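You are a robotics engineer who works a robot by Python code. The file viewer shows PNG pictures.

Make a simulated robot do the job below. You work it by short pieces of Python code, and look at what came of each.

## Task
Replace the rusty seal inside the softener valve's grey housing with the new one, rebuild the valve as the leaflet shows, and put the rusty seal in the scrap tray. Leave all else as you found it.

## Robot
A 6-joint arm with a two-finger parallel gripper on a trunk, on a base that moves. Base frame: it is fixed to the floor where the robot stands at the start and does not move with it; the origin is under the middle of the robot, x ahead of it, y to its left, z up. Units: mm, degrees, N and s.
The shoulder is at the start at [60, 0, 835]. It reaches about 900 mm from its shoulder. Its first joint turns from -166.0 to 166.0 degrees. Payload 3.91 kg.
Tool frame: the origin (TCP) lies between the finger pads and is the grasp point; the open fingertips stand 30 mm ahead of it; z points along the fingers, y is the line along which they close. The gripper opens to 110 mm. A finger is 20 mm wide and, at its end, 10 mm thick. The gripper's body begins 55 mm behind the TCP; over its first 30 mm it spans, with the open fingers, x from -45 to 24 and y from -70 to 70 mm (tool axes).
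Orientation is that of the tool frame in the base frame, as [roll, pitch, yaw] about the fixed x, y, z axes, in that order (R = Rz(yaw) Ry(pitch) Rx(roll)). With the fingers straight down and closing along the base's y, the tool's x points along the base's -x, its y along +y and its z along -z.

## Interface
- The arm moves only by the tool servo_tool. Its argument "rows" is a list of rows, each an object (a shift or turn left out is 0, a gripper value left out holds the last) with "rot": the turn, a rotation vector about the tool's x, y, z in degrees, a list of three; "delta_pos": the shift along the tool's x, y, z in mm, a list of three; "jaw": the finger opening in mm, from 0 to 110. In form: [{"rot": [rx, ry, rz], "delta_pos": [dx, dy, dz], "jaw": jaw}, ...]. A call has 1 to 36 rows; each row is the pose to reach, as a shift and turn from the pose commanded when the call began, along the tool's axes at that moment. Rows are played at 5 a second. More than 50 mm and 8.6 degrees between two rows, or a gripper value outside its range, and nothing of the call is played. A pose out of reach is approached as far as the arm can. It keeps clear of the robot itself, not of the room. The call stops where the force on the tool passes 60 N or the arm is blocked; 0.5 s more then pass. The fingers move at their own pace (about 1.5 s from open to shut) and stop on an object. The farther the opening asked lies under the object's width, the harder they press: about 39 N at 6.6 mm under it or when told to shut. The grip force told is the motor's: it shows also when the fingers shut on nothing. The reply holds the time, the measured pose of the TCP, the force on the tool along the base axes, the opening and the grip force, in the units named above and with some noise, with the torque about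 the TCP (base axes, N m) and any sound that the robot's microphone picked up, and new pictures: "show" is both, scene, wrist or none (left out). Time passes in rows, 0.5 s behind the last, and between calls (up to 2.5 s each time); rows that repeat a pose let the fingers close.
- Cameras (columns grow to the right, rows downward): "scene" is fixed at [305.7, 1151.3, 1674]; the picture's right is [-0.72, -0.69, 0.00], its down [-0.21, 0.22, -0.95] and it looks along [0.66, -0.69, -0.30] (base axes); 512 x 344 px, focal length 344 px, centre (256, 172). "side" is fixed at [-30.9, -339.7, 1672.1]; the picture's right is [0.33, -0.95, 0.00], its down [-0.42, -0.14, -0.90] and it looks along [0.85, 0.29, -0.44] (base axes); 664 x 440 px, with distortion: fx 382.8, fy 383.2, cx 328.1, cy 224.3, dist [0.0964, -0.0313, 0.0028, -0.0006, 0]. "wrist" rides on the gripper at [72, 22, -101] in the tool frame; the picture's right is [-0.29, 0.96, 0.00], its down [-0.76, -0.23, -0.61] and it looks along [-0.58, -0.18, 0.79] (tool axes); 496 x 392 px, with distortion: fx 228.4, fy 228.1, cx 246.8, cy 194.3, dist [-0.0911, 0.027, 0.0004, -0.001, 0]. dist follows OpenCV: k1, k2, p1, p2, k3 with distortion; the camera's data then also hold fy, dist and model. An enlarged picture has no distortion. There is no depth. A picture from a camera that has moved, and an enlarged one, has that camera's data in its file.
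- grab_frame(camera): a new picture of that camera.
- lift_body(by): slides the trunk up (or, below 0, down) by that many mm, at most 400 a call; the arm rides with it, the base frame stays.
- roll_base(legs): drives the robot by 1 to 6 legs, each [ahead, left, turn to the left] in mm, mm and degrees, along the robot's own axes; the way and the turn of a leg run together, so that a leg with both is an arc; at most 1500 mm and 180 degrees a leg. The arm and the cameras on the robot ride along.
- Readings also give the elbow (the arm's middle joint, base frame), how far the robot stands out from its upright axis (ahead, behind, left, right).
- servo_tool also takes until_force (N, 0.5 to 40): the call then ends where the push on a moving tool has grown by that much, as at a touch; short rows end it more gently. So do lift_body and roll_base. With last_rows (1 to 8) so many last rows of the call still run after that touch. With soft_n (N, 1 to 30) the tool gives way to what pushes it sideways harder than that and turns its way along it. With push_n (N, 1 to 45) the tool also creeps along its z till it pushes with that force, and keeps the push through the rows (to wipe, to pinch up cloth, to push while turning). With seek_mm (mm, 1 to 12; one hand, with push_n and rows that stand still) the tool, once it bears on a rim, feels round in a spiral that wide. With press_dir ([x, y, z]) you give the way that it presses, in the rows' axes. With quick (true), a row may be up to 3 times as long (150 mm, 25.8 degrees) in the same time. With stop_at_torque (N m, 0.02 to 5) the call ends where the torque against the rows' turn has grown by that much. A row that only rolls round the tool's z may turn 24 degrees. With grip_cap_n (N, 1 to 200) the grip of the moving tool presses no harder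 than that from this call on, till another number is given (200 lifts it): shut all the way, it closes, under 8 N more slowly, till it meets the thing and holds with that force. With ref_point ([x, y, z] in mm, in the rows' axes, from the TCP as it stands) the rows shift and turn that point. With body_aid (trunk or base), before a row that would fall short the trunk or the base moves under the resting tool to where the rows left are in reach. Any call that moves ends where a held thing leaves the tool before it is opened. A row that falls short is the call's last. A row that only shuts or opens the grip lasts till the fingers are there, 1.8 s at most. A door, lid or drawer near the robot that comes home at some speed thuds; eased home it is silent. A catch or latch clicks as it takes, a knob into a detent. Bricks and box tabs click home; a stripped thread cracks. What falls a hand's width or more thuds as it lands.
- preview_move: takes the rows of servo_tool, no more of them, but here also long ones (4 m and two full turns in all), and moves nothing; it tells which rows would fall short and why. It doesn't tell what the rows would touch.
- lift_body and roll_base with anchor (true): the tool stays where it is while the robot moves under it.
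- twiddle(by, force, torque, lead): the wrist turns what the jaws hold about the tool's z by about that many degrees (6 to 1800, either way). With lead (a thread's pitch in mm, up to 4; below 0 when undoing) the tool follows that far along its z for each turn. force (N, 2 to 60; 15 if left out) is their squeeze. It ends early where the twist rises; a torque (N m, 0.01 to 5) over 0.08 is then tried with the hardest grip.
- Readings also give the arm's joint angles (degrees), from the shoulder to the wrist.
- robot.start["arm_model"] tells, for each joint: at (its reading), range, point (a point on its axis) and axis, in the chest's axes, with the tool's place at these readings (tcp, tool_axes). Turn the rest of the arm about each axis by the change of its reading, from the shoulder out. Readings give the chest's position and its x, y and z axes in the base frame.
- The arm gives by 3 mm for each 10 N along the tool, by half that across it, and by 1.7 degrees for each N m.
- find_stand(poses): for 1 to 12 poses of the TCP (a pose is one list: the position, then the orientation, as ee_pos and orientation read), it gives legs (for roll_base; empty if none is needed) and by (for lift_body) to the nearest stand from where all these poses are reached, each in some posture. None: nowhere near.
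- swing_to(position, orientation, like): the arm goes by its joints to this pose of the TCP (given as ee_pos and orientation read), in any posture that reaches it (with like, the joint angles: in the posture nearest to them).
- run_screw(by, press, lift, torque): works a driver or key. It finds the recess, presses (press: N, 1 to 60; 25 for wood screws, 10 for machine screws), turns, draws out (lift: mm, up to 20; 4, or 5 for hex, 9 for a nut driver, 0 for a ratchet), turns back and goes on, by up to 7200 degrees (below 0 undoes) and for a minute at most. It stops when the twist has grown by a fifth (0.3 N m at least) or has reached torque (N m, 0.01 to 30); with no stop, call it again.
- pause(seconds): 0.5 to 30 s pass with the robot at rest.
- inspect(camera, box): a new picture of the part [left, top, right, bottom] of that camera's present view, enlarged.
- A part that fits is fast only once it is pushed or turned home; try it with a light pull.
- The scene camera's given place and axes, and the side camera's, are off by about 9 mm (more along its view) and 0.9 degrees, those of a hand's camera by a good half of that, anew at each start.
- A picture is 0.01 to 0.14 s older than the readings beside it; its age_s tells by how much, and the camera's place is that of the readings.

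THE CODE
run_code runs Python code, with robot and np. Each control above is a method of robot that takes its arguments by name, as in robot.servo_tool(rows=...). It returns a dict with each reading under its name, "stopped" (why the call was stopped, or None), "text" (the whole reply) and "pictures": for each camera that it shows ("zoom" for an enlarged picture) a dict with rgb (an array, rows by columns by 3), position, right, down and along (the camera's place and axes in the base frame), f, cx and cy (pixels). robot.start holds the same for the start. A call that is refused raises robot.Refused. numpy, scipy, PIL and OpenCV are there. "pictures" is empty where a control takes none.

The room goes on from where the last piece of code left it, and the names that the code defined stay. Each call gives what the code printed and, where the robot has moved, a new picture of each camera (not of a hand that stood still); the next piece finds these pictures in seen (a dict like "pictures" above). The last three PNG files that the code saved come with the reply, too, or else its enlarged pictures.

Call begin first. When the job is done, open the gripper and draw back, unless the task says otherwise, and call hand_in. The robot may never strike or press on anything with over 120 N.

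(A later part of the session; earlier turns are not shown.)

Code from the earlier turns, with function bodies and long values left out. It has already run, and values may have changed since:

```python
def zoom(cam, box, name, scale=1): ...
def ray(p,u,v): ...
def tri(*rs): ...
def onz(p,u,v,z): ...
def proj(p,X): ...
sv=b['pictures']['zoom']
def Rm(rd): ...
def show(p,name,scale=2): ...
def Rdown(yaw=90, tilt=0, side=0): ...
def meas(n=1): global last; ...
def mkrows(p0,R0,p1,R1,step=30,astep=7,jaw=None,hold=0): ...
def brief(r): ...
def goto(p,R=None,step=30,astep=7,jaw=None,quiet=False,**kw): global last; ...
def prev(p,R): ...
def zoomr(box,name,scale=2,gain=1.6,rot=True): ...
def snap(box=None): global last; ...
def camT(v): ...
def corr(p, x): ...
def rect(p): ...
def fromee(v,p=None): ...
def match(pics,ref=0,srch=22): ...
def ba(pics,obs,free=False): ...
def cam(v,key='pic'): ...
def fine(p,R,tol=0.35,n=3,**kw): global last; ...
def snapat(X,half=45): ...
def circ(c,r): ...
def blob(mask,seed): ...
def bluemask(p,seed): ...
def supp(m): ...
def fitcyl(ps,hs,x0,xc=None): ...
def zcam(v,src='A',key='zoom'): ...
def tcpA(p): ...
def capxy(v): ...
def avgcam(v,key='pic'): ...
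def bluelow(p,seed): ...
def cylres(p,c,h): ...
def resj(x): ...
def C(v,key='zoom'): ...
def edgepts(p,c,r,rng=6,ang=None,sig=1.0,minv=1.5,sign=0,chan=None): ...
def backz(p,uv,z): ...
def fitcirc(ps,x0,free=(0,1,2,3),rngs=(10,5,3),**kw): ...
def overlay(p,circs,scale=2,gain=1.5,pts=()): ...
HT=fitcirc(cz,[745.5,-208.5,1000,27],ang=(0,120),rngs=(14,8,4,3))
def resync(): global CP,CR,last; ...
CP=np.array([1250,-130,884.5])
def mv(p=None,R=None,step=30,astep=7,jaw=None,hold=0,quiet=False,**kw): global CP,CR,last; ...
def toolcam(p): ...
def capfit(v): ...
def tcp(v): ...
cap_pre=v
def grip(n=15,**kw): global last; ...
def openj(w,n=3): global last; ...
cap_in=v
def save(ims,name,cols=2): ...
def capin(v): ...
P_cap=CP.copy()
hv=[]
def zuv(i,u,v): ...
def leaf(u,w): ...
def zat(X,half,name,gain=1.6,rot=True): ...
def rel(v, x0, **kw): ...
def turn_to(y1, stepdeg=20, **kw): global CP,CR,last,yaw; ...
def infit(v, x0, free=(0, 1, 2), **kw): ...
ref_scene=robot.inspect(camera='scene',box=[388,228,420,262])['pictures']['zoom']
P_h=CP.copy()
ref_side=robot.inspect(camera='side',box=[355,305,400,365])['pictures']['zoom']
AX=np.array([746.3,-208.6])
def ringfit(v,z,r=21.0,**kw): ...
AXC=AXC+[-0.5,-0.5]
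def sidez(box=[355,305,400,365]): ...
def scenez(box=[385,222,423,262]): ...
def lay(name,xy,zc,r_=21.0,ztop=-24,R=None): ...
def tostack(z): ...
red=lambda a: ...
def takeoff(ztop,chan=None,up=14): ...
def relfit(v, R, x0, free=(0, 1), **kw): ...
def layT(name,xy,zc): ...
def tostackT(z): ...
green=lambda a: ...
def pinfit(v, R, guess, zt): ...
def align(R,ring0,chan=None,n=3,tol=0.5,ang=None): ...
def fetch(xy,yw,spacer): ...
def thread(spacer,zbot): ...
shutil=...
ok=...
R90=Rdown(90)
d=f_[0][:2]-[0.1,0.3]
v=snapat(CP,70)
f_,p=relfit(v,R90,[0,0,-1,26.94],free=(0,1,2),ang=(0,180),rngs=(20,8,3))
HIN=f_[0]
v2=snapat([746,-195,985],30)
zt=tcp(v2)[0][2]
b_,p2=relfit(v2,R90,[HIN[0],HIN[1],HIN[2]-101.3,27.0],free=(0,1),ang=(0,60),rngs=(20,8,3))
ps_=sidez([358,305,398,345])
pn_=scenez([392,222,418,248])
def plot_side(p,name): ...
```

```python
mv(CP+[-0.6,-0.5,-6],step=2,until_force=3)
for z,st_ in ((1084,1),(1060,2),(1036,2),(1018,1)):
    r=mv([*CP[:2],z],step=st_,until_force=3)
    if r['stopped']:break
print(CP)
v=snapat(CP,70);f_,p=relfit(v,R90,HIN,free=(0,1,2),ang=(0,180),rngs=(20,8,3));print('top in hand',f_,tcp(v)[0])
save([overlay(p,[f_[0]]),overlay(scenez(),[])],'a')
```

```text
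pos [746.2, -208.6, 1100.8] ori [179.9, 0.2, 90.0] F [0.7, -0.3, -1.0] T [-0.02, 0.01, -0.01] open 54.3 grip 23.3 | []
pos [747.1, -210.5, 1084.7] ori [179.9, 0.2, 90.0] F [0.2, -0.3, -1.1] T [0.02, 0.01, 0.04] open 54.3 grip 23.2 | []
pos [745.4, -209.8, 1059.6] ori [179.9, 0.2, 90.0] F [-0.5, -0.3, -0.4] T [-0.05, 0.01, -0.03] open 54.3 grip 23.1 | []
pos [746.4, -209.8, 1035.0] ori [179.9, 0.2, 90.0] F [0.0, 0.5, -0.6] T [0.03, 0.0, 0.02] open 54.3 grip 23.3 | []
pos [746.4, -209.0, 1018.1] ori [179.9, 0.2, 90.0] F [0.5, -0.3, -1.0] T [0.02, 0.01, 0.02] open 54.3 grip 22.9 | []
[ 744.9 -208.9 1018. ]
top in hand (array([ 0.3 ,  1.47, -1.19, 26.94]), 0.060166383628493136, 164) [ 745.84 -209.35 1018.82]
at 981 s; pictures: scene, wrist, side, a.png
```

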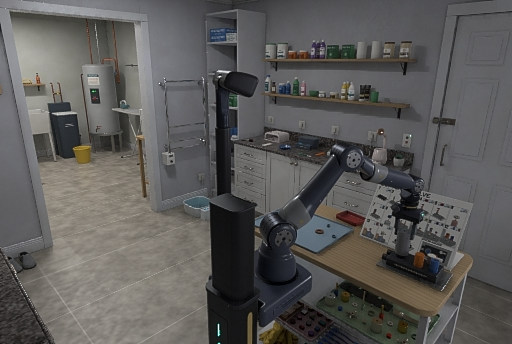

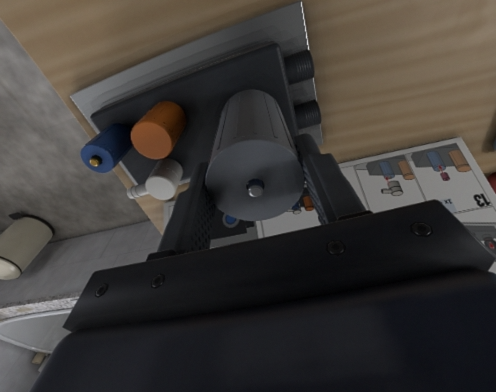

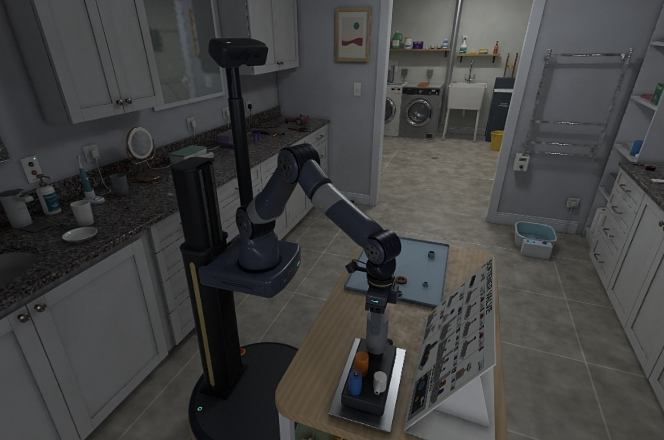

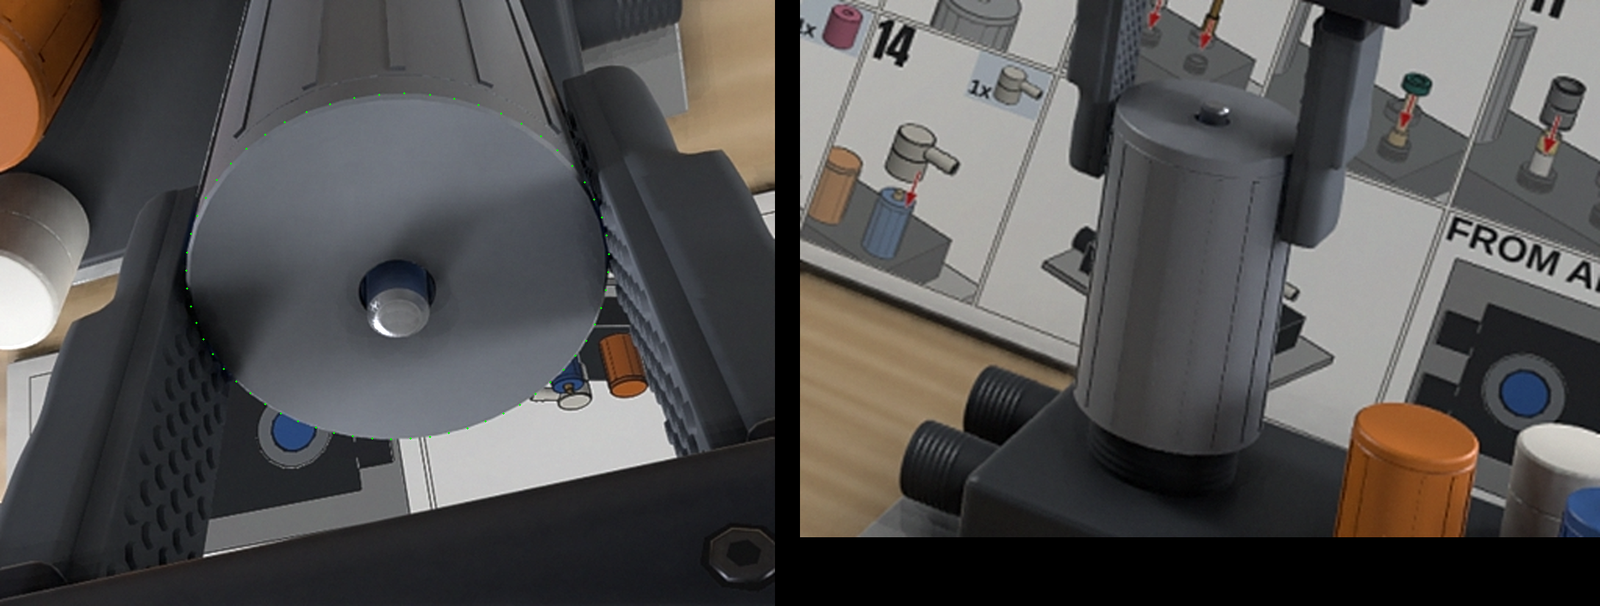

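```python
r=mv([*CP[:2],1003],step=1,until_force=4);print(CP)
yaw=90;done=0
mv(CP+[0,0,-1.5])
for i in range(6):
    r=turn_to(yaw-20,stepdeg=5,stop_at_torque=0.25,dz=-0.167);done+=20;print(done,end=' ');brief(r)
    if r['stopped'] or abs(r['wrist_force'][2])>14:break
print(CP)
```

```text
pos [746.1, -209.7, 1008.5] ori [-180.0, 0.1, 90.0] F [-0.6, 0.6, -0.8] T [0.01, 0.05, 0.0] open 54.3 grip 23.2 | ["stopped in row 12: the force on the tool changed by as much as was asked; the commanded pose now lies on the row's line, as far along as the tool got"]
[ 744.9 -208.9 1008.5]
pos [746.1, -209.7, 1008.5] ori [-180.0, 0.1, 90.0] F [-0.9, 1.0, 3.8] T [0.13, 0.02, 0.03] open 54.3 grip 23.2 | []
20 pos [745.9, -209.7, 1008.4] ori [-179.9, 0.1, 70.1] F [-1.5, 0.1, 4.3] T [-0.02, -0.01, 0.03] open 54.3 grip 22.8 | []
40 pos [745.7, -209.6, 1008.2] ori [-179.8, 0.1, 50.1] F [-1.6, 1.2, 4.5] T [0.15, 0.15, 0.01] open 54.3 grip 23.3 | []
60 pos [745.6, -209.4, 1008.0] ori [-180.0, 0.1, 29.9] F [-3.5, 0.8, 3.7] T [0.2, 0.2, 0.03] open 54.3 grip 23.2 | []
80 pos [745.3, -209.6, 1007.6] ori [180.0, 0.1, 10.1] F [-2.6, 2.2, 6.5] T [0.27, 0.12, 0.04] open 54.3 grip 22.9 | []
100 pos [745.3, -209.4, 1007.4] ori [-180.0, 0.1, -9.9] F [-2.5, 1.9, 6.3] T [0.27, 0.14, 0.07] open 54.3 grip 22.9 | []
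120 pos [745.4, -209.3, 1007.2] ori [-179.9, 0.0, -30.0] F [-1.9, 4.6, 5.8] T [-0.01, -0.01, 0.04] open 54.3 grip 22.8 | []
[ 744.9 -208.9 1006. ]
at 991 s; pictures: scene, wrist, side
```

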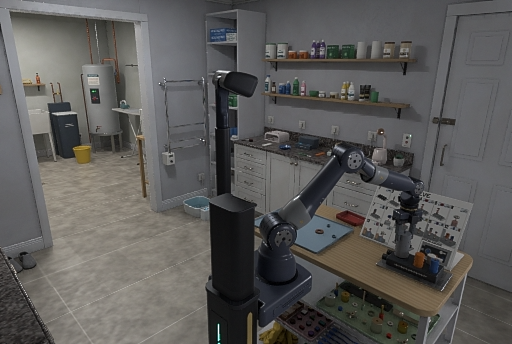

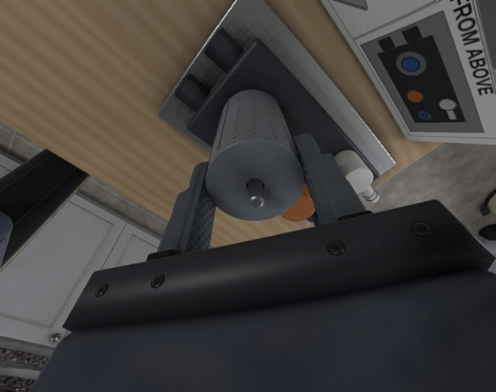

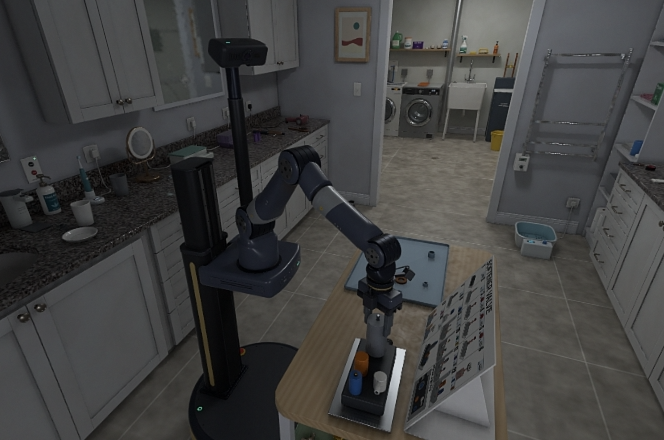

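```python
r=mv(CP+[0,0,7],step=0.7,until_force=9);print('held' if r['stopped'] else 'NOT held')
def stroke(z,tq=0.25,n=12,g=25):
    global done
    openj(72);turn_to(210);mv([745.4,-208.4,z],quiet=True)
    mv(jaw=62,hold=3,quiet=True);grip(g)
    for i in range(n):
        r=turn_to(yaw-20,stepdeg=5,stop_at_torque=tq,dz=-0.167);done+=20
        if i%3==2 or r['stopped']: print(done,end=' ');brief(r)
        if r['stopped'] or abs(r['wrist_force'][2])>14 or r['wrist_torque'][2]>0.2: print('halt',done);brief(r);return False
    return True
if r['stopped']:
    ok=stroke(1007) and stroke(1005)
    v=snapat(CP,70);save([overlay(C(v),[]),overlay(scenez([380,215,430,265]),[])],'a')
```

```text
pos [745.4, -209.2, 1007.2] ori [-179.9, 0.0, -30.1] F [-1.4, 1.3, 0.5] T [-0.04, 0.01, 0.02] open 54.3 grip 23.5 | ["stopped in row 10: the force on the tool changed by as much as was asked; the commanded pose now lies on the row's line, as far along as the tool got"]
held
pos [746.1, -209.9, 1008.8] ori [-179.8, 0.0, -30.1] F [-0.5, -0.4, -0.5] T [0.01, -0.02, 0.02] open 72.4 grip 0.1 | ['mean force: [-0.15, 0.44, -0.11]']
pos [746.8, -207.3, 1008.3] ori [179.9, 0.1, -149.8] F [-1.7, 1.5, -0.3] T [-0.01, 0.02, 0.0] open 54.2 grip 22.9 | ['mean force: [-1.38, 1.28, 0.23]']
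180 pos [746.8, -207.2, 1007.8] ori [179.8, 0.2, 150.0] F [-2.0, 1.5, 1.7] T [-0.01, 0.01, 0.04] open 54.2 grip 22.8 | []
240 pos [746.4, -209.3, 1006.5] ori [179.8, 0.0, 90.2] F [0.1, 3.5, 1.9] T [-0.02, 0.0, 0.01] open 54.2 grip 22.4 | []
300 pos [746.7, -208.9, 1006.9] ori [179.8, 0.0, 29.9] F [-2.1, 1.1, 1.4] T [-0.02, 0.05, 0.03] open 54.2 grip 22.5 | []
360 pos [747.1, -209.2, 1005.9] ori [179.9, 0.1, -30.1] F [-2.3, 1.1, 2.2] T [-0.05, 0.01, 0.05] open 54.2 grip 22.5 | []
pos [747.5, -209.3, 1004.8] ori [180.0, 0.1, -30.1] F [-0.8, -0.5, 0.4] T [-0.01, 0.01, 0.01] open 72.2 grip 0.1 | ['mean force: [-0.32, 0.29, 0.14]']
pos [746.0, -208.6, 1005.2] ori [-179.8, 0.0, -149.9] F [-1.4, 0.7, -0.3] T [-0.04, 0.01, 0.02] open 54.8 grip 22.8 | ['mean force: [-1.92, 1.37, 0.09]']
420 pos [746.0, -208.6, 1004.7] ori [-179.8, -0.1, 149.9] F [-1.5, 1.0, 2.2] T [-0.02, 0.01, 0.03] open 54.8 grip 22.7 | []
480 pos [746.4, -208.4, 1004.7] ori [-179.8, 0.1, 90.1] F [-1.8, 1.9, 1.9] T [-0.03, -0.01, 0.04] open 54.8 grip 22.8 | []
540 pos [745.2, -209.1, 1004.4] ori [-179.8, 0.0, 30.2] F [-1.5, 0.2, 1.3] T [0.19, 0.18, 0.04] open 54.8 grip 22.4 | []
600 pos [746.6, -208.5, 1003.1] ori [-179.8, 0.1, -30.1] F [-2.2, 0.8, 2.1] T [-0.01, -0.01, 0.03] open 54.8 grip 22.8 | []
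at 1036 s; pictures: scene, wrist, side, a.png
```

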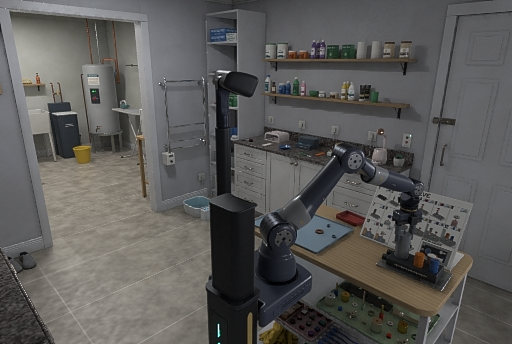

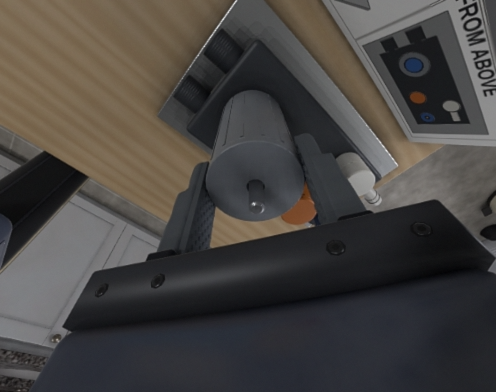

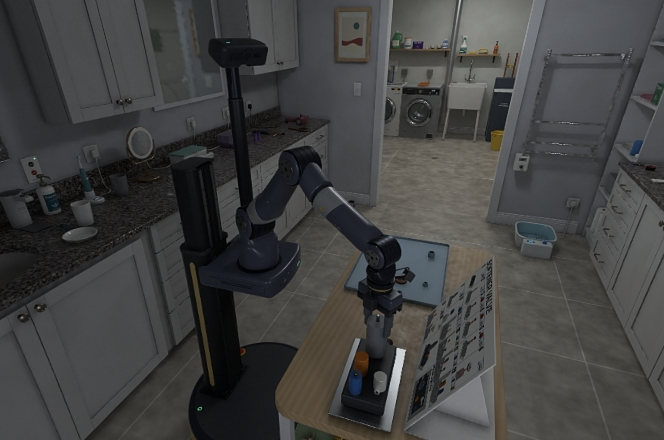

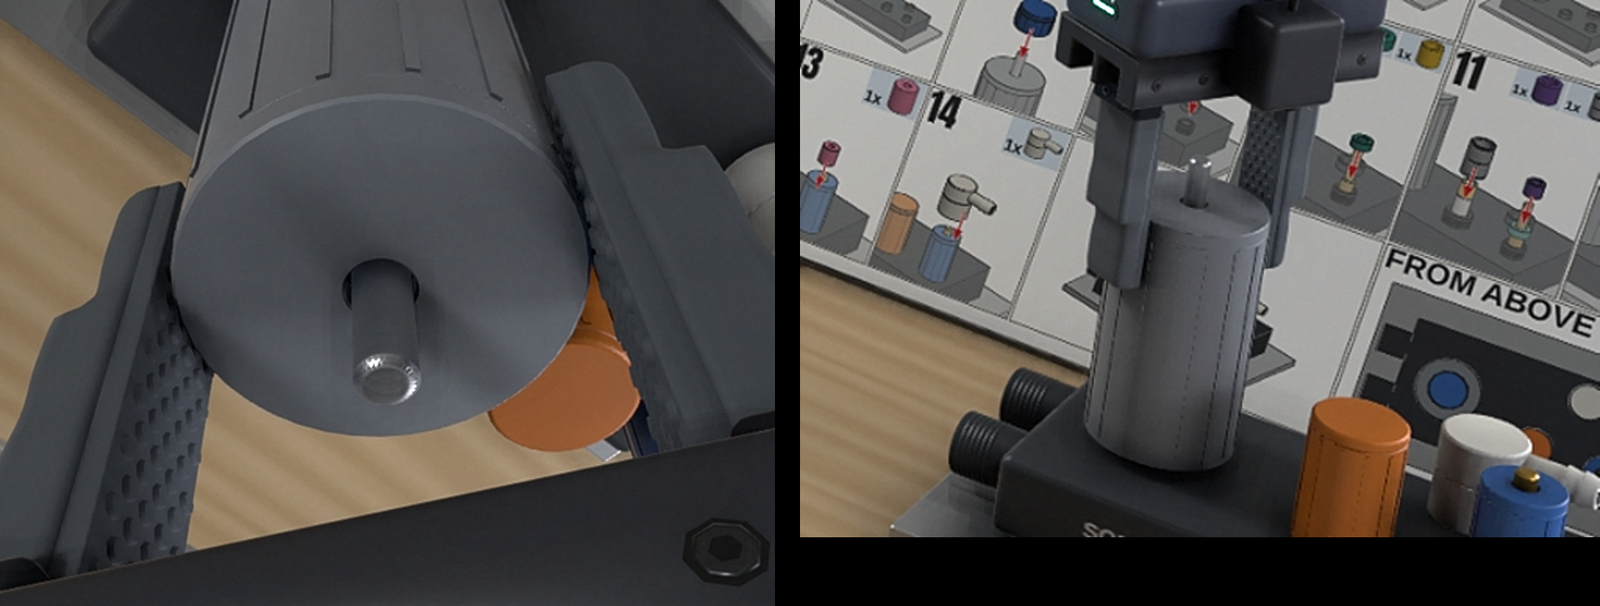

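```python
ok=stroke(1003)
if ok: ok=stroke(1001,n=9,g=32)
if ok:
    for i in range(10):
        r=turn_to(yaw-6,stepdeg=2,stop_at_torque=0.3,dz=-0.05);done+=6;print(done,end=' ');brief(r)
        if r['stopped'] or r['wrist_torque'][2]>0.25:break
print(yaw,done)
```

```text
pos [746.3, -209.1, 1002.9] ori [-179.7, 0.1, -30.1] F [-0.8, -1.3, 0.4] T [0.0, -0.03, 0.0] open 71.7 grip 0.1 | ['mean force: [-0.33, 0.06, 0.61]']
pos [745.2, -208.2, 1002.9] ori [179.8, 0.2, -149.9] F [-2.9, 1.7, -0.3] T [0.16, 0.18, -0.02] open 54.6 grip 22.6 | ['mean force: [-2.62, 1.92, -0.11]']
660 pos [745.2, -208.2, 1002.4] ori [179.9, 0.2, 150.2] F [-1.7, 1.5, 0.0] T [0.01, 0.03, 0.0] open 54.6 grip 22.8 | []
720 pos [746.3, -209.0, 1002.1] ori [179.8, 0.2, 90.1] F [-2.2, 1.5, 3.4] T [-0.01, 0.02, 0.04] open 54.6 grip 22.7 | []
780 pos [745.2, -209.1, 1001.8] ori [179.9, 0.1, 29.8] F [-4.5, -1.8, 0.0] T [-0.01, -0.05, 0.03] open 54.6 grip 23.2 | []
840 pos [746.7, -208.9, 1001.6] ori [179.9, 0.1, -30.2] F [-2.3, 0.6, 1.7] T [-0.02, 0.01, 0.07] open 54.6 grip 22.8 | []
pos [745.6, -208.4, 1000.3] ori [179.9, 0.2, -30.2] F [0.5, -0.2, 0.9] T [0.0, 0.03, -0.03] open 72.6 grip 0.0 | ['mean force: [-0.15, 0.14, 0.16]']
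pos [745.5, -209.8, 1001.5] ori [179.9, -0.1, -150.2] F [-1.1, 0.6, -0.2] T [0.17, 0.21, 0.0] open 53.6 grip 30.2 | ['mean force: [-1.28, 0.61, -0.15]']
900 pos [745.5, -209.7, 1001.0] ori [179.8, 0.0, 150.1] F [-0.9, 0.9, 0.3] T [-0.06, 0.05, 0.03] open 53.6 grip 30.4 | []
960 pos [745.7, -209.2, 999.9] ori [179.9, 0.0, 90.1] F [-2.7, 0.5, 2.1] T [-0.01, 0.0, 0.04] open 53.6 grip 30.5 | []
1020 pos [745.8, -208.5, 999.9] ori [179.9, 0.1, 30.1] F [-4.8, -1.3, 3.2] T [0.03, 0.01, 0.02] open 53.6 grip 30.7 | []
1026 pos [745.8, -208.6, 999.9] ori [179.8, 0.0, 24.3] F [-2.4, 0.2, 2.9] T [-0.03, 0.01, 0.06] open 53.6 grip 30.8 | []
1032 pos [745.8, -208.6, 999.8] ori [179.9, 0.0, 18.3] F [-2.3, -1.0, 2.1] T [0.0, 0.05, 0.01] open 53.6 grip 30.3 | []
1038 pos [745.8, -208.6, 999.8] ori [179.9, 0.1, 11.9] F [-2.1, 0.9, 3.3] T [-0.02, 0.02, 0.03] open 53.6 grip 30.5 | []
1044 pos [745.8, -208.6, 999.7] ori [179.9, 0.0, 6.2] F [-2.5, -0.4, 2.3] T [-0.03, 0.01, 0.04] open 53.6 grip 30.6 | []
1050 pos [745.8, -208.6, 999.7] ori [179.9, 0.1, 0.3] F [-1.5, 0.1, 2.2] T [-0.04, 0.03, 0.03] open 53.6 grip 30.2 | []
1056 pos [745.8, -208.6, 999.6] ori [179.9, 0.0, -6.0] F [-2.3, 1.0, 2.5] T [-0.02, 0.02, 0.11] open 53.6 grip 30.6 | []
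1062 pos [745.8, -208.7, 999.6] ori [179.9, -0.1, -11.6] F [-3.2, 0.5, 1.9] T [-0.05, 0.05, 0.21] open 53.6 grip 30.7 | []
1068 pos [745.9, -209.4, 998.8] ori [179.8, -0.1, -17.4] F [-4.5, -1.0, 2.3] T [-0.04, 0.0, 0.25] open 53.6 grip 30.6 | []
1074 pos [745.9, -209.5, 998.8] ori [179.7, 0.0, -23.4] F [-3.5, -1.6, 2.0] T [0.01, -0.04, 0.33] open 53.6 grip 31.1 | []
-24 1074
at 1081 s; pictures: scene, wrist, side
```

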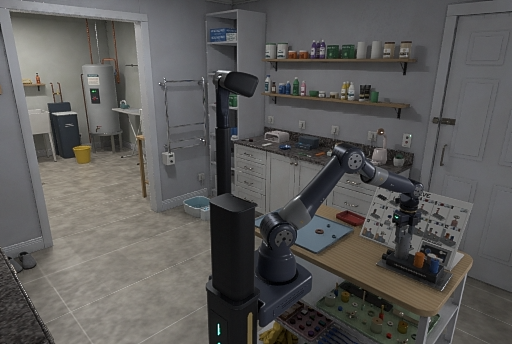

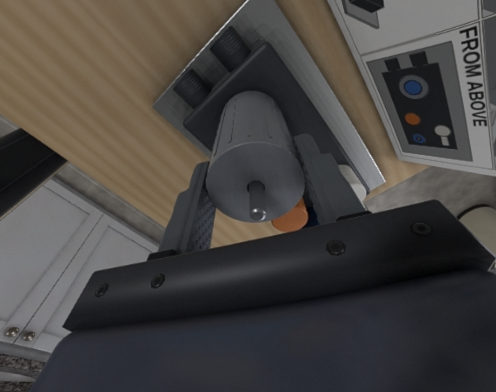

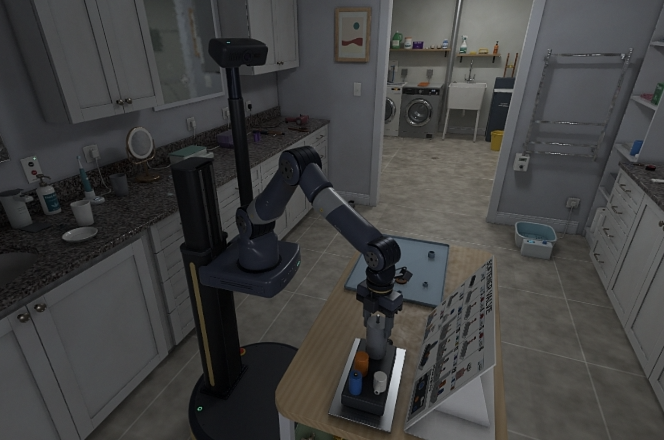

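```python
for i in range(6):
    r=turn_to(yaw-3,stepdeg=1,stop_at_torque=0.3,dz=-0.02);done+=3
    r=last=robot.pause(seconds=0.5);print(done,end=' ');brief(r)
    if r['wrist_torque'][2]>0.48:break
print(yaw,done)
```

```text
1077 pos [745.8, -209.5, 998.7] ori [179.8, 0.0, -26.1] F [-2.0, 1.0, 3.8] T [0.02, 0.04, 0.35] open 53.6 grip 30.2 | ['mean force: [-2.5, 0.8, 4.21]']
1080 pos [745.8, -209.5, 998.7] ori [179.9, 0.0, -29.2] F [-2.3, 1.1, 2.2] T [-0.03, -0.02, 0.33] open 53.6 grip 30.7 | ['mean force: [-2.59, 0.46, 2.0]']
pos [745.9, -209.6, 998.7] ori [179.9, 0.0, -29.8] F [-1.5, -0.1, 0.3] T [-0.02, 0.08, -0.01] open 53.8 grip 31.3 | ['stopped in row 3: the torque grew by the amount asked; the commanded pose is now the measured one']
1083 pos [745.9, -209.6, 998.7] ori [179.9, 0.1, -29.7] F [-1.3, 0.9, 0.4] T [0.01, 0.03, -0.04] open 53.8 grip 31.0 | ['mean force: [-1.6, 0.86, -0.05]']
pos [745.9, -209.6, 998.7] ori [179.9, 0.1, -29.9] F [-2.4, 1.9, 0.9] T [-0.04, 0.05, 0.04] open 53.8 grip 30.5 | ['stopped in row 3: the torque grew by the amount asked; the commanded pose is now the measured one']
1086 pos [745.9, -209.6, 998.7] ori [179.9, 0.1, -29.9] F [-1.6, 2.0, 0.0] T [-0.07, 0.03, 0.02] open 53.8 grip 30.7 | ['mean force: [-1.89, 0.9, 0.3]']
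pos [745.9, -209.6, 998.7] ori [179.9, 0.1, -29.9] F [-1.6, 0.6, 0.0] T [-0.04, 0.01, 0.04] open 53.8 grip 30.4 | ['stopped in row 3: the torque grew by the amount asked; the commanded pose is now the measured one']
1089 pos [745.9, -209.6, 998.7] ori [179.9, 0.1, -29.9] F [-1.6, 1.4, -0.1] T [0.02, 0.01, 0.0] open 53.8 grip 30.4 | ['mean force: [-1.27, 0.95, -0.09]']
pos [745.9, -209.6, 998.7] ori [179.9, 0.1, -29.9] F [-2.2, 0.7, -0.2] T [-0.03, 0.01, 0.01] open 53.8 grip 30.2 | ['stopped in row 3: the torque grew by the amount asked; the commanded pose is now the measured one']
1092 pos [745.9, -209.6, 998.7] ori [179.9, 0.1, -29.9] F [-1.9, 1.0, -0.4] T [-0.03, -0.01, 0.04] open 53.8 grip 30.9 | ['mean force: [-1.54, 0.96, 0.04]']
-29.9 1092
at 1089 s; pictures: scene, wrist, side
```

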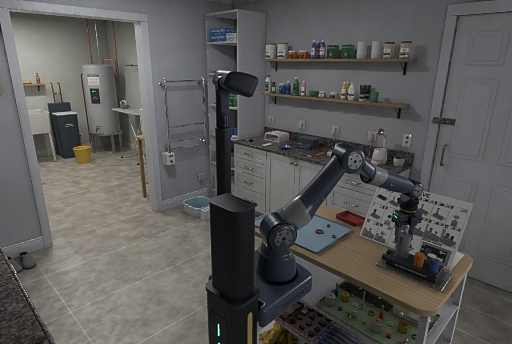

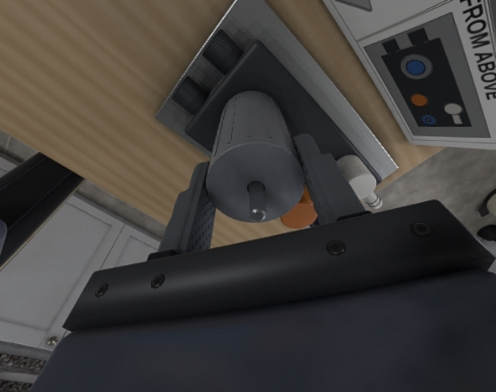

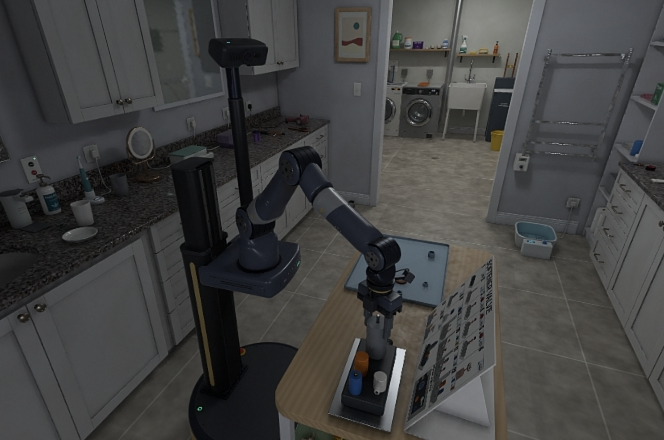

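```python
r=robot.servo_tool(rows=[{'rot':[0,0,0.7*i]} for i in range(1,9)],stop_at_torque=0.6);brief(r);last=r
openj(76);resync();print(CP)
mv([*CP[:2],1065],Rdown(-30),step=15,quiet=True)
hv2=[]
for yw in (0,90,170,90):
    mv([*AXC,1065],Rdown(yw),quiet=True);hv2.append(snapat([*AX,1005],45))
print(fitcirc([C(v) for v in hv2],HT[0],ang=(0,180),rngs=(14,6,3)),fitcirc([C(v) for v in hv],HT[0],ang=(0,180),rngs=(14,6,3)))
save([overlay(sv,[]),overlay(scenez([370,215,460,295]),[]),overlay(C(hv2[3]),[]),overlay(C(hv[2]),[])],'a')
```

```text
pos [745.9, -209.6, 998.7] ori [179.9, 0.1, -29.9] F [-1.7, 1.0, 0.2] T [-0.04, 0.03, 0.03] open 53.8 grip 30.7 | ['stopped in row 4: the torque grew by the amount asked; the commanded pose is now the measured one']
pos [747.9, -210.4, 998.7] ori [179.9, 0.1, -29.9] F [0.4, -0.8, 0.1] T [0.01, 0.0, -0.02] open 75.9 grip 0.1 | ['mean force: [-0.06, 0.14, -0.06]']
[ 747.37 -210.02  999.71]
(array([ 746.47, -208.71,  999.71,   26.97]), 0.1662959140220508, 633) (array([ 745.58, -208.33,  998.66,   27.16]), 0.08983040279859544, 422)
at 1105 s; pictures: scene, wrist, side, a.png
```

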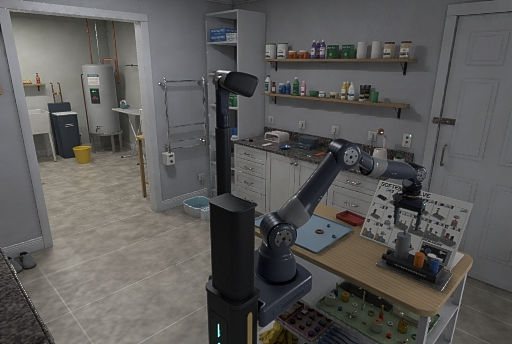

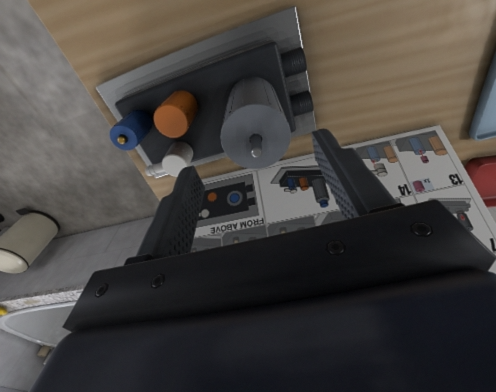

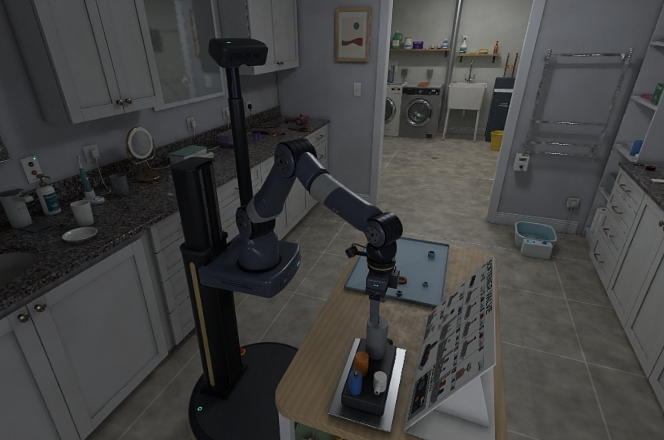

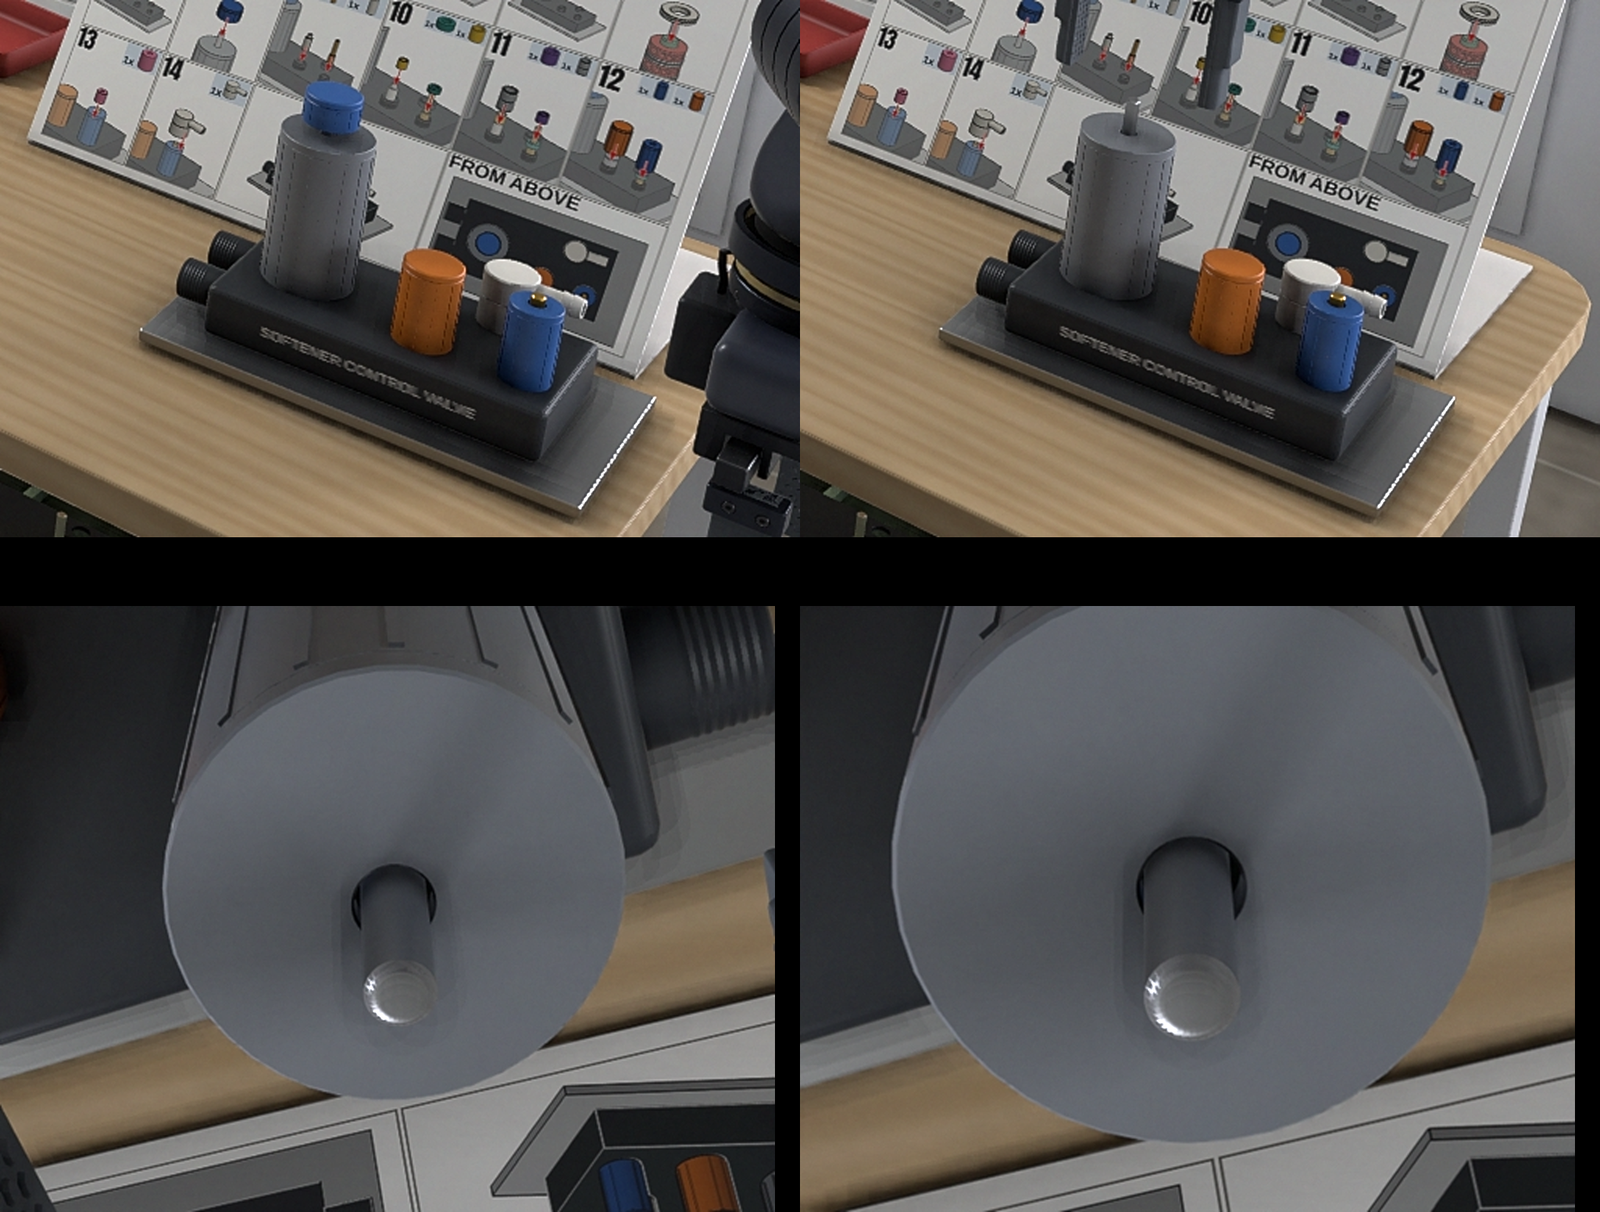

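```python
blue=lambda a:(a[...,2]-a[...,0])
mv([950,-150,1070],R90,quiet=True,jaw=52);mv([*P_cap[:2],990],quiet=True);mv([*P_cap[:2],887.7],step=10,until_force=3)
v=snapat(CP-[0,0,20],55);c_=capin(v);print('cap rel (tool)',c_)
# tool x = +y world, tool y = +x world
mv(CP+[c_[1],c_[0]-0.8,0],jaw=39,hold=3,quiet=True)
v=snapat(CP-[0,0,20],55);print(capin(v));grip(25)
mv(CP+[0,0,15],step=3,quiet=True)
v=snapat(CP-[0,0,20],55)
def capedge(v):
    f1,p=relfit(v,R90,[0,0.5,-14.2,16.1],free=(0,1),ang=(125,180),rngs=(16,8,3),sign=-1,chan=blue)
    f2,p=relfit(v,R90,[0,0.5,-32.3,16.1],free=(0,1),ang=(0,55),rngs=(16,8,3),sign=-1,chan=blue)
    return f1,f2,p
f1,f2,p=capedge(v);print(f1,f2);print('before',capedge(cap_in)[:2],capedge(cap_pre)[:2])
mv([*CP[:2],1000],quiet=True);mv([950,-170,1085],quiet=True);mv([*AXC,1075],quiet=True);mv([*AXC,1059],step=3,until_force=3)
v=snapat(CP-[0,0,35],55);zt=(tcp(v)[0][2]+CP[2])/2
f1,f2,p=capedge(v);h_,p=relfit(v,R90,[0,0,999.3-zt,26.95],free=(0,1),ang=(0,110),rngs=(16,8,3));print(f1,f2,h_,tcp(v)[0])
ps_=sidez([364,298,392,326]);pn_=scenez([395,219,415,239])
save([overlay(p,[f1[0],f2[0],h_[0]]),overlay(ps_,[]),overlay(pn_,[])],'a')
```

```text
pos [1388.8, -75.6, 887.9] ori [-179.8, 0.2, 90.1] F [0.0, -1.4, 0.1] T [0.02, -0.02, -0.01] open 51.7 grip 0.2 | []
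cap rel (tool) [ 0.76  1.86 12.48]
[ 1.01  0.39 11.71]
pos [1390.2, -74.3, 887.5] ori [-179.9, 0.4, 90.1] F [0.2, -0.1, 1.3] T [0.01, 0.03, 0.01] open 32.2 grip 22.5 | ['mean force: [-0.29, -0.18, 2.3]']
(array([  0.08,  -1.18, -14.2 ,  16.1 ]), 0.05111667073128956, 45) (array([  0.18,  -0.43, -32.3 ,  16.1 ]), 0.04147324334522828, 50)
before ((array([ -0.25,  -1.14, -14.2 ,  16.1 ]), 0.05655615860925778, 55), (array([  0.11,  -0.09, -32.3 ,  16.1 ]), 0.04608657370948421, 55)) ((array([ -0.66,   0.01, -14.2 ,  16.1 ]), 0.05541806590422027, 55), (array([ -0.23,   1.1 , -32.3 ,  16.1 ]), 0.048108352066481785, 55))
pos [745.3, -208.5, 1058.8] ori [-179.7, 0.0, 90.0] F [-0.5, -0.2, 0.3] T [0.03, 0.03, 0.0] open 32.2 grip 22.4 | []
(array([ -0.08,  -1.24, -14.2 ,  16.1 ]), 0.05546354519795571, 55) (array([  0.21,  -0.48, -32.3 ,  16.1 ]), 0.044552163823396995, 52) (array([  1.62,  -0.2 , -59.83,  26.95]), 0.08756059666452387, 83) [ 744.84 -208.28 1059.26]
at 1130 s; pictures: scene, wrist, side, a.png
```

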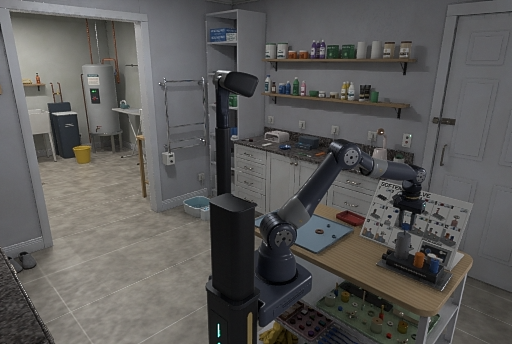

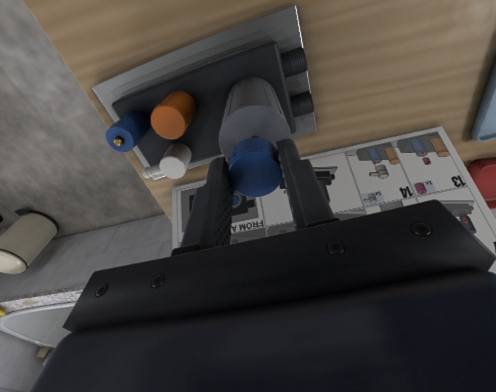

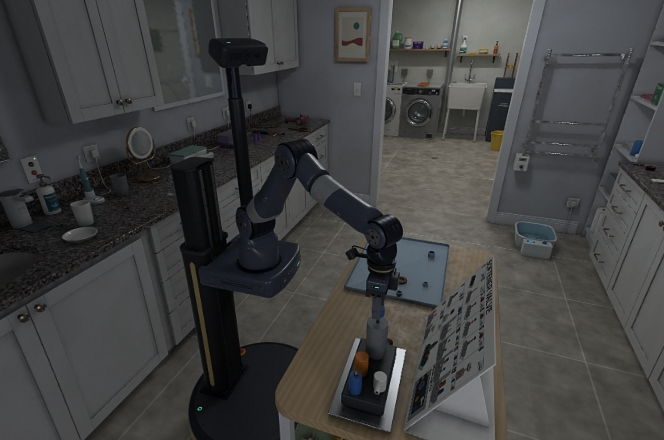

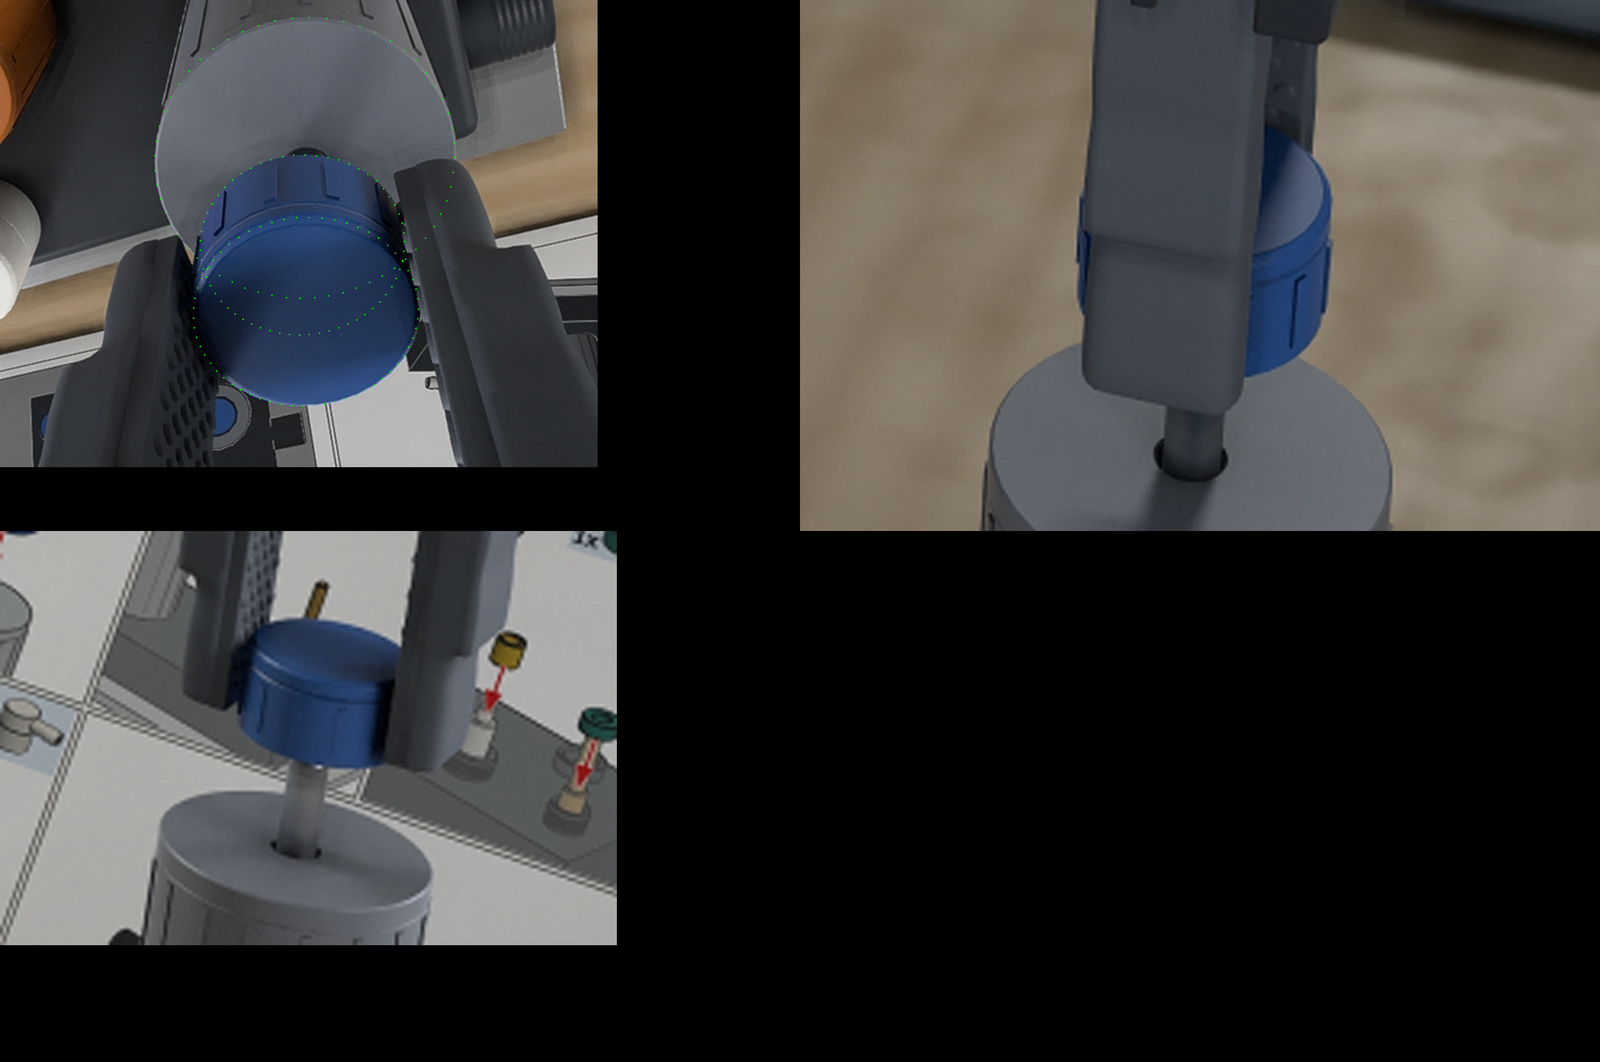

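```python
mv(CP+[1.4,0.4,-2],step=1,until_force=3,quiet=True)
v=snapat(CP-[0,0,35],55);zt=(tcp(v)[0][2]+CP[2])/2
h_,p=relfit(v,R90,[0,0,999.3-zt,26.95],free=(0,1),ang=(0,110),rngs=(16,8,3));d=h_[0][:2]-[0.1,-0.6];print(h_,d)
if np.linalg.norm(d)>0.6: mv(CP+[*(0.8*d),0],quiet=True)
r=mv([*CP[:2],1034],step=0.8,until_force=4);print(CP)
v=snapat(CP-[0,0,25],55);f1,f2,p=capedge(v);print(f1,f2,tcp(v)[0])
save([overlay(p,[]),overlay(scenez([395,219,415,239]),[])],'a')
```

```text
(array([  0.59,  -1.53, -58.03,  26.95]), 0.0731562615148782, 81) [ 0.49 -0.93]
pos [745.7, -208.6, 1038.9] ori [-179.7, 0.0, 90.1] F [-0.2, 0.1, -0.6] T [0.0, -0.01, -0.02] open 32.2 grip 22.5 | ["stopped in row 28: the force on the tool changed by as much as was asked; the commanded pose now lies on the row's line, as far along as the tool got"]
[ 746.99 -208.95 1038.9 ]
(array([ -0.05,  -1.23, -14.2 ,  16.1 ]), 0.05550220534522765, 55) (array([  0.24,  -0.43, -32.3 ,  16.1 ]), 0.04147708185211485, 55) [ 745.62 -208.48 1039.21]
at 1139 s; pictures: scene, wrist, side, a.png
```

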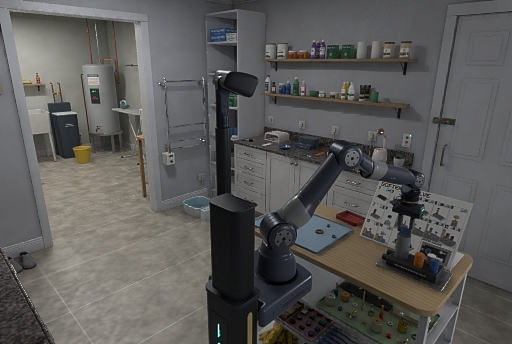

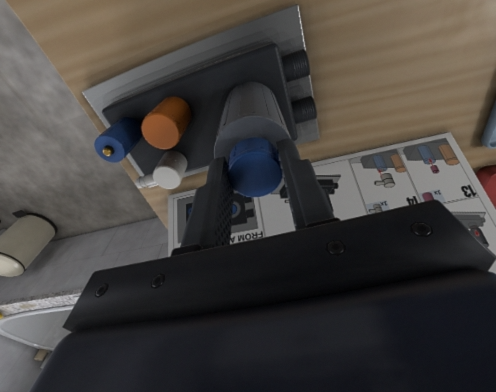

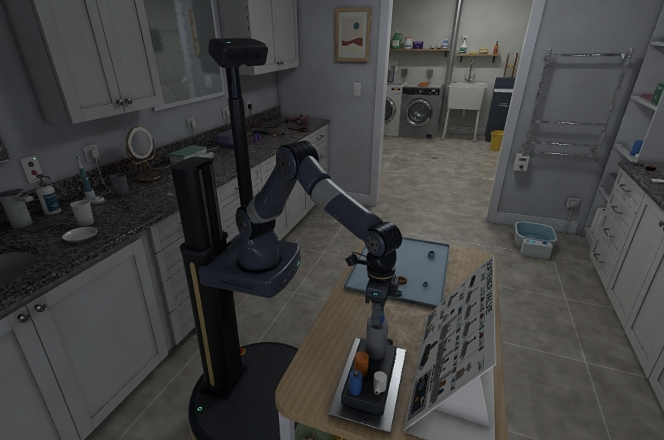

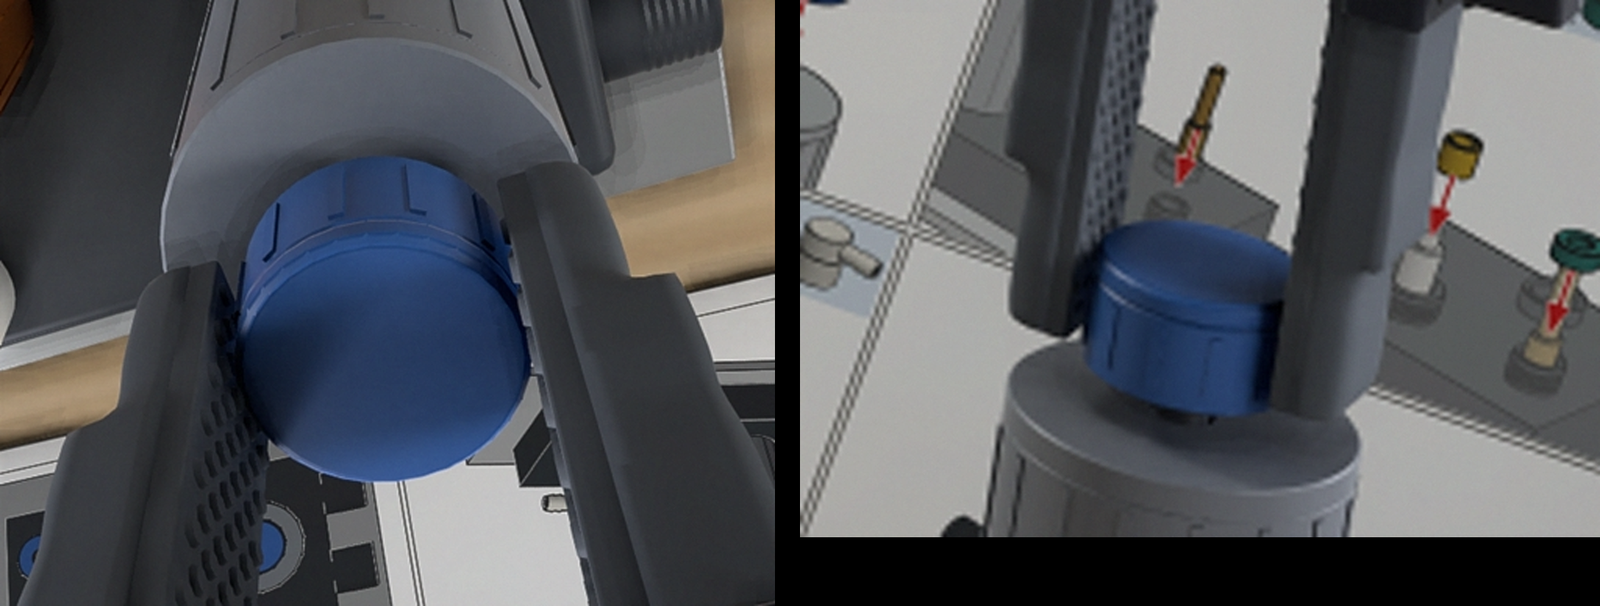

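```python
z_on=CP[2]
for i in range(7):
    r=mv(CP+[0,0,-1.4],step=0.7,hold=2)
    if 'heard' in r['text'] or r['wrist_force'][2]>21 or r['stopped']:break
print(CP)
```

```text
pos [746.3, -208.5, 1037.5] ori [-179.7, 0.1, 90.1] F [0.9, 0.3, 3.7] T [0.0, 0.0, 0.04] open 32.2 grip 22.4 | ['mean force: [0.29, -0.17, 4.07]']
pos [746.2, -208.1, 1037.4] ori [-179.7, 0.1, 90.1] F [-0.8, 0.0, 6.7] T [0.0, 0.0, 0.0] open 32.2 grip 22.0 | ['mean force: [-0.08, -0.2, 6.01]']
pos [746.8, -208.5, 1037.3] ori [-179.8, 0.2, 90.1] F [0.3, 1.2, 7.0] T [-0.02, -0.02, 0.02] open 32.2 grip 22.4 | ['mean force: [-0.1, -0.34, 7.63]']
pos [745.9, -208.8, 1038.3] ori [-179.8, 0.2, 90.0] F [0.5, 0.9, 11.6] T [0.03, -0.01, 0.04] open 32.2 grip 22.2 | ['mean force: [-0.13, 0.33, 11.58]', 'heard: snap']
[ 746.99 -208.95 1033.3 ]
at 1143 s; pictures: scene, wrist, side
```

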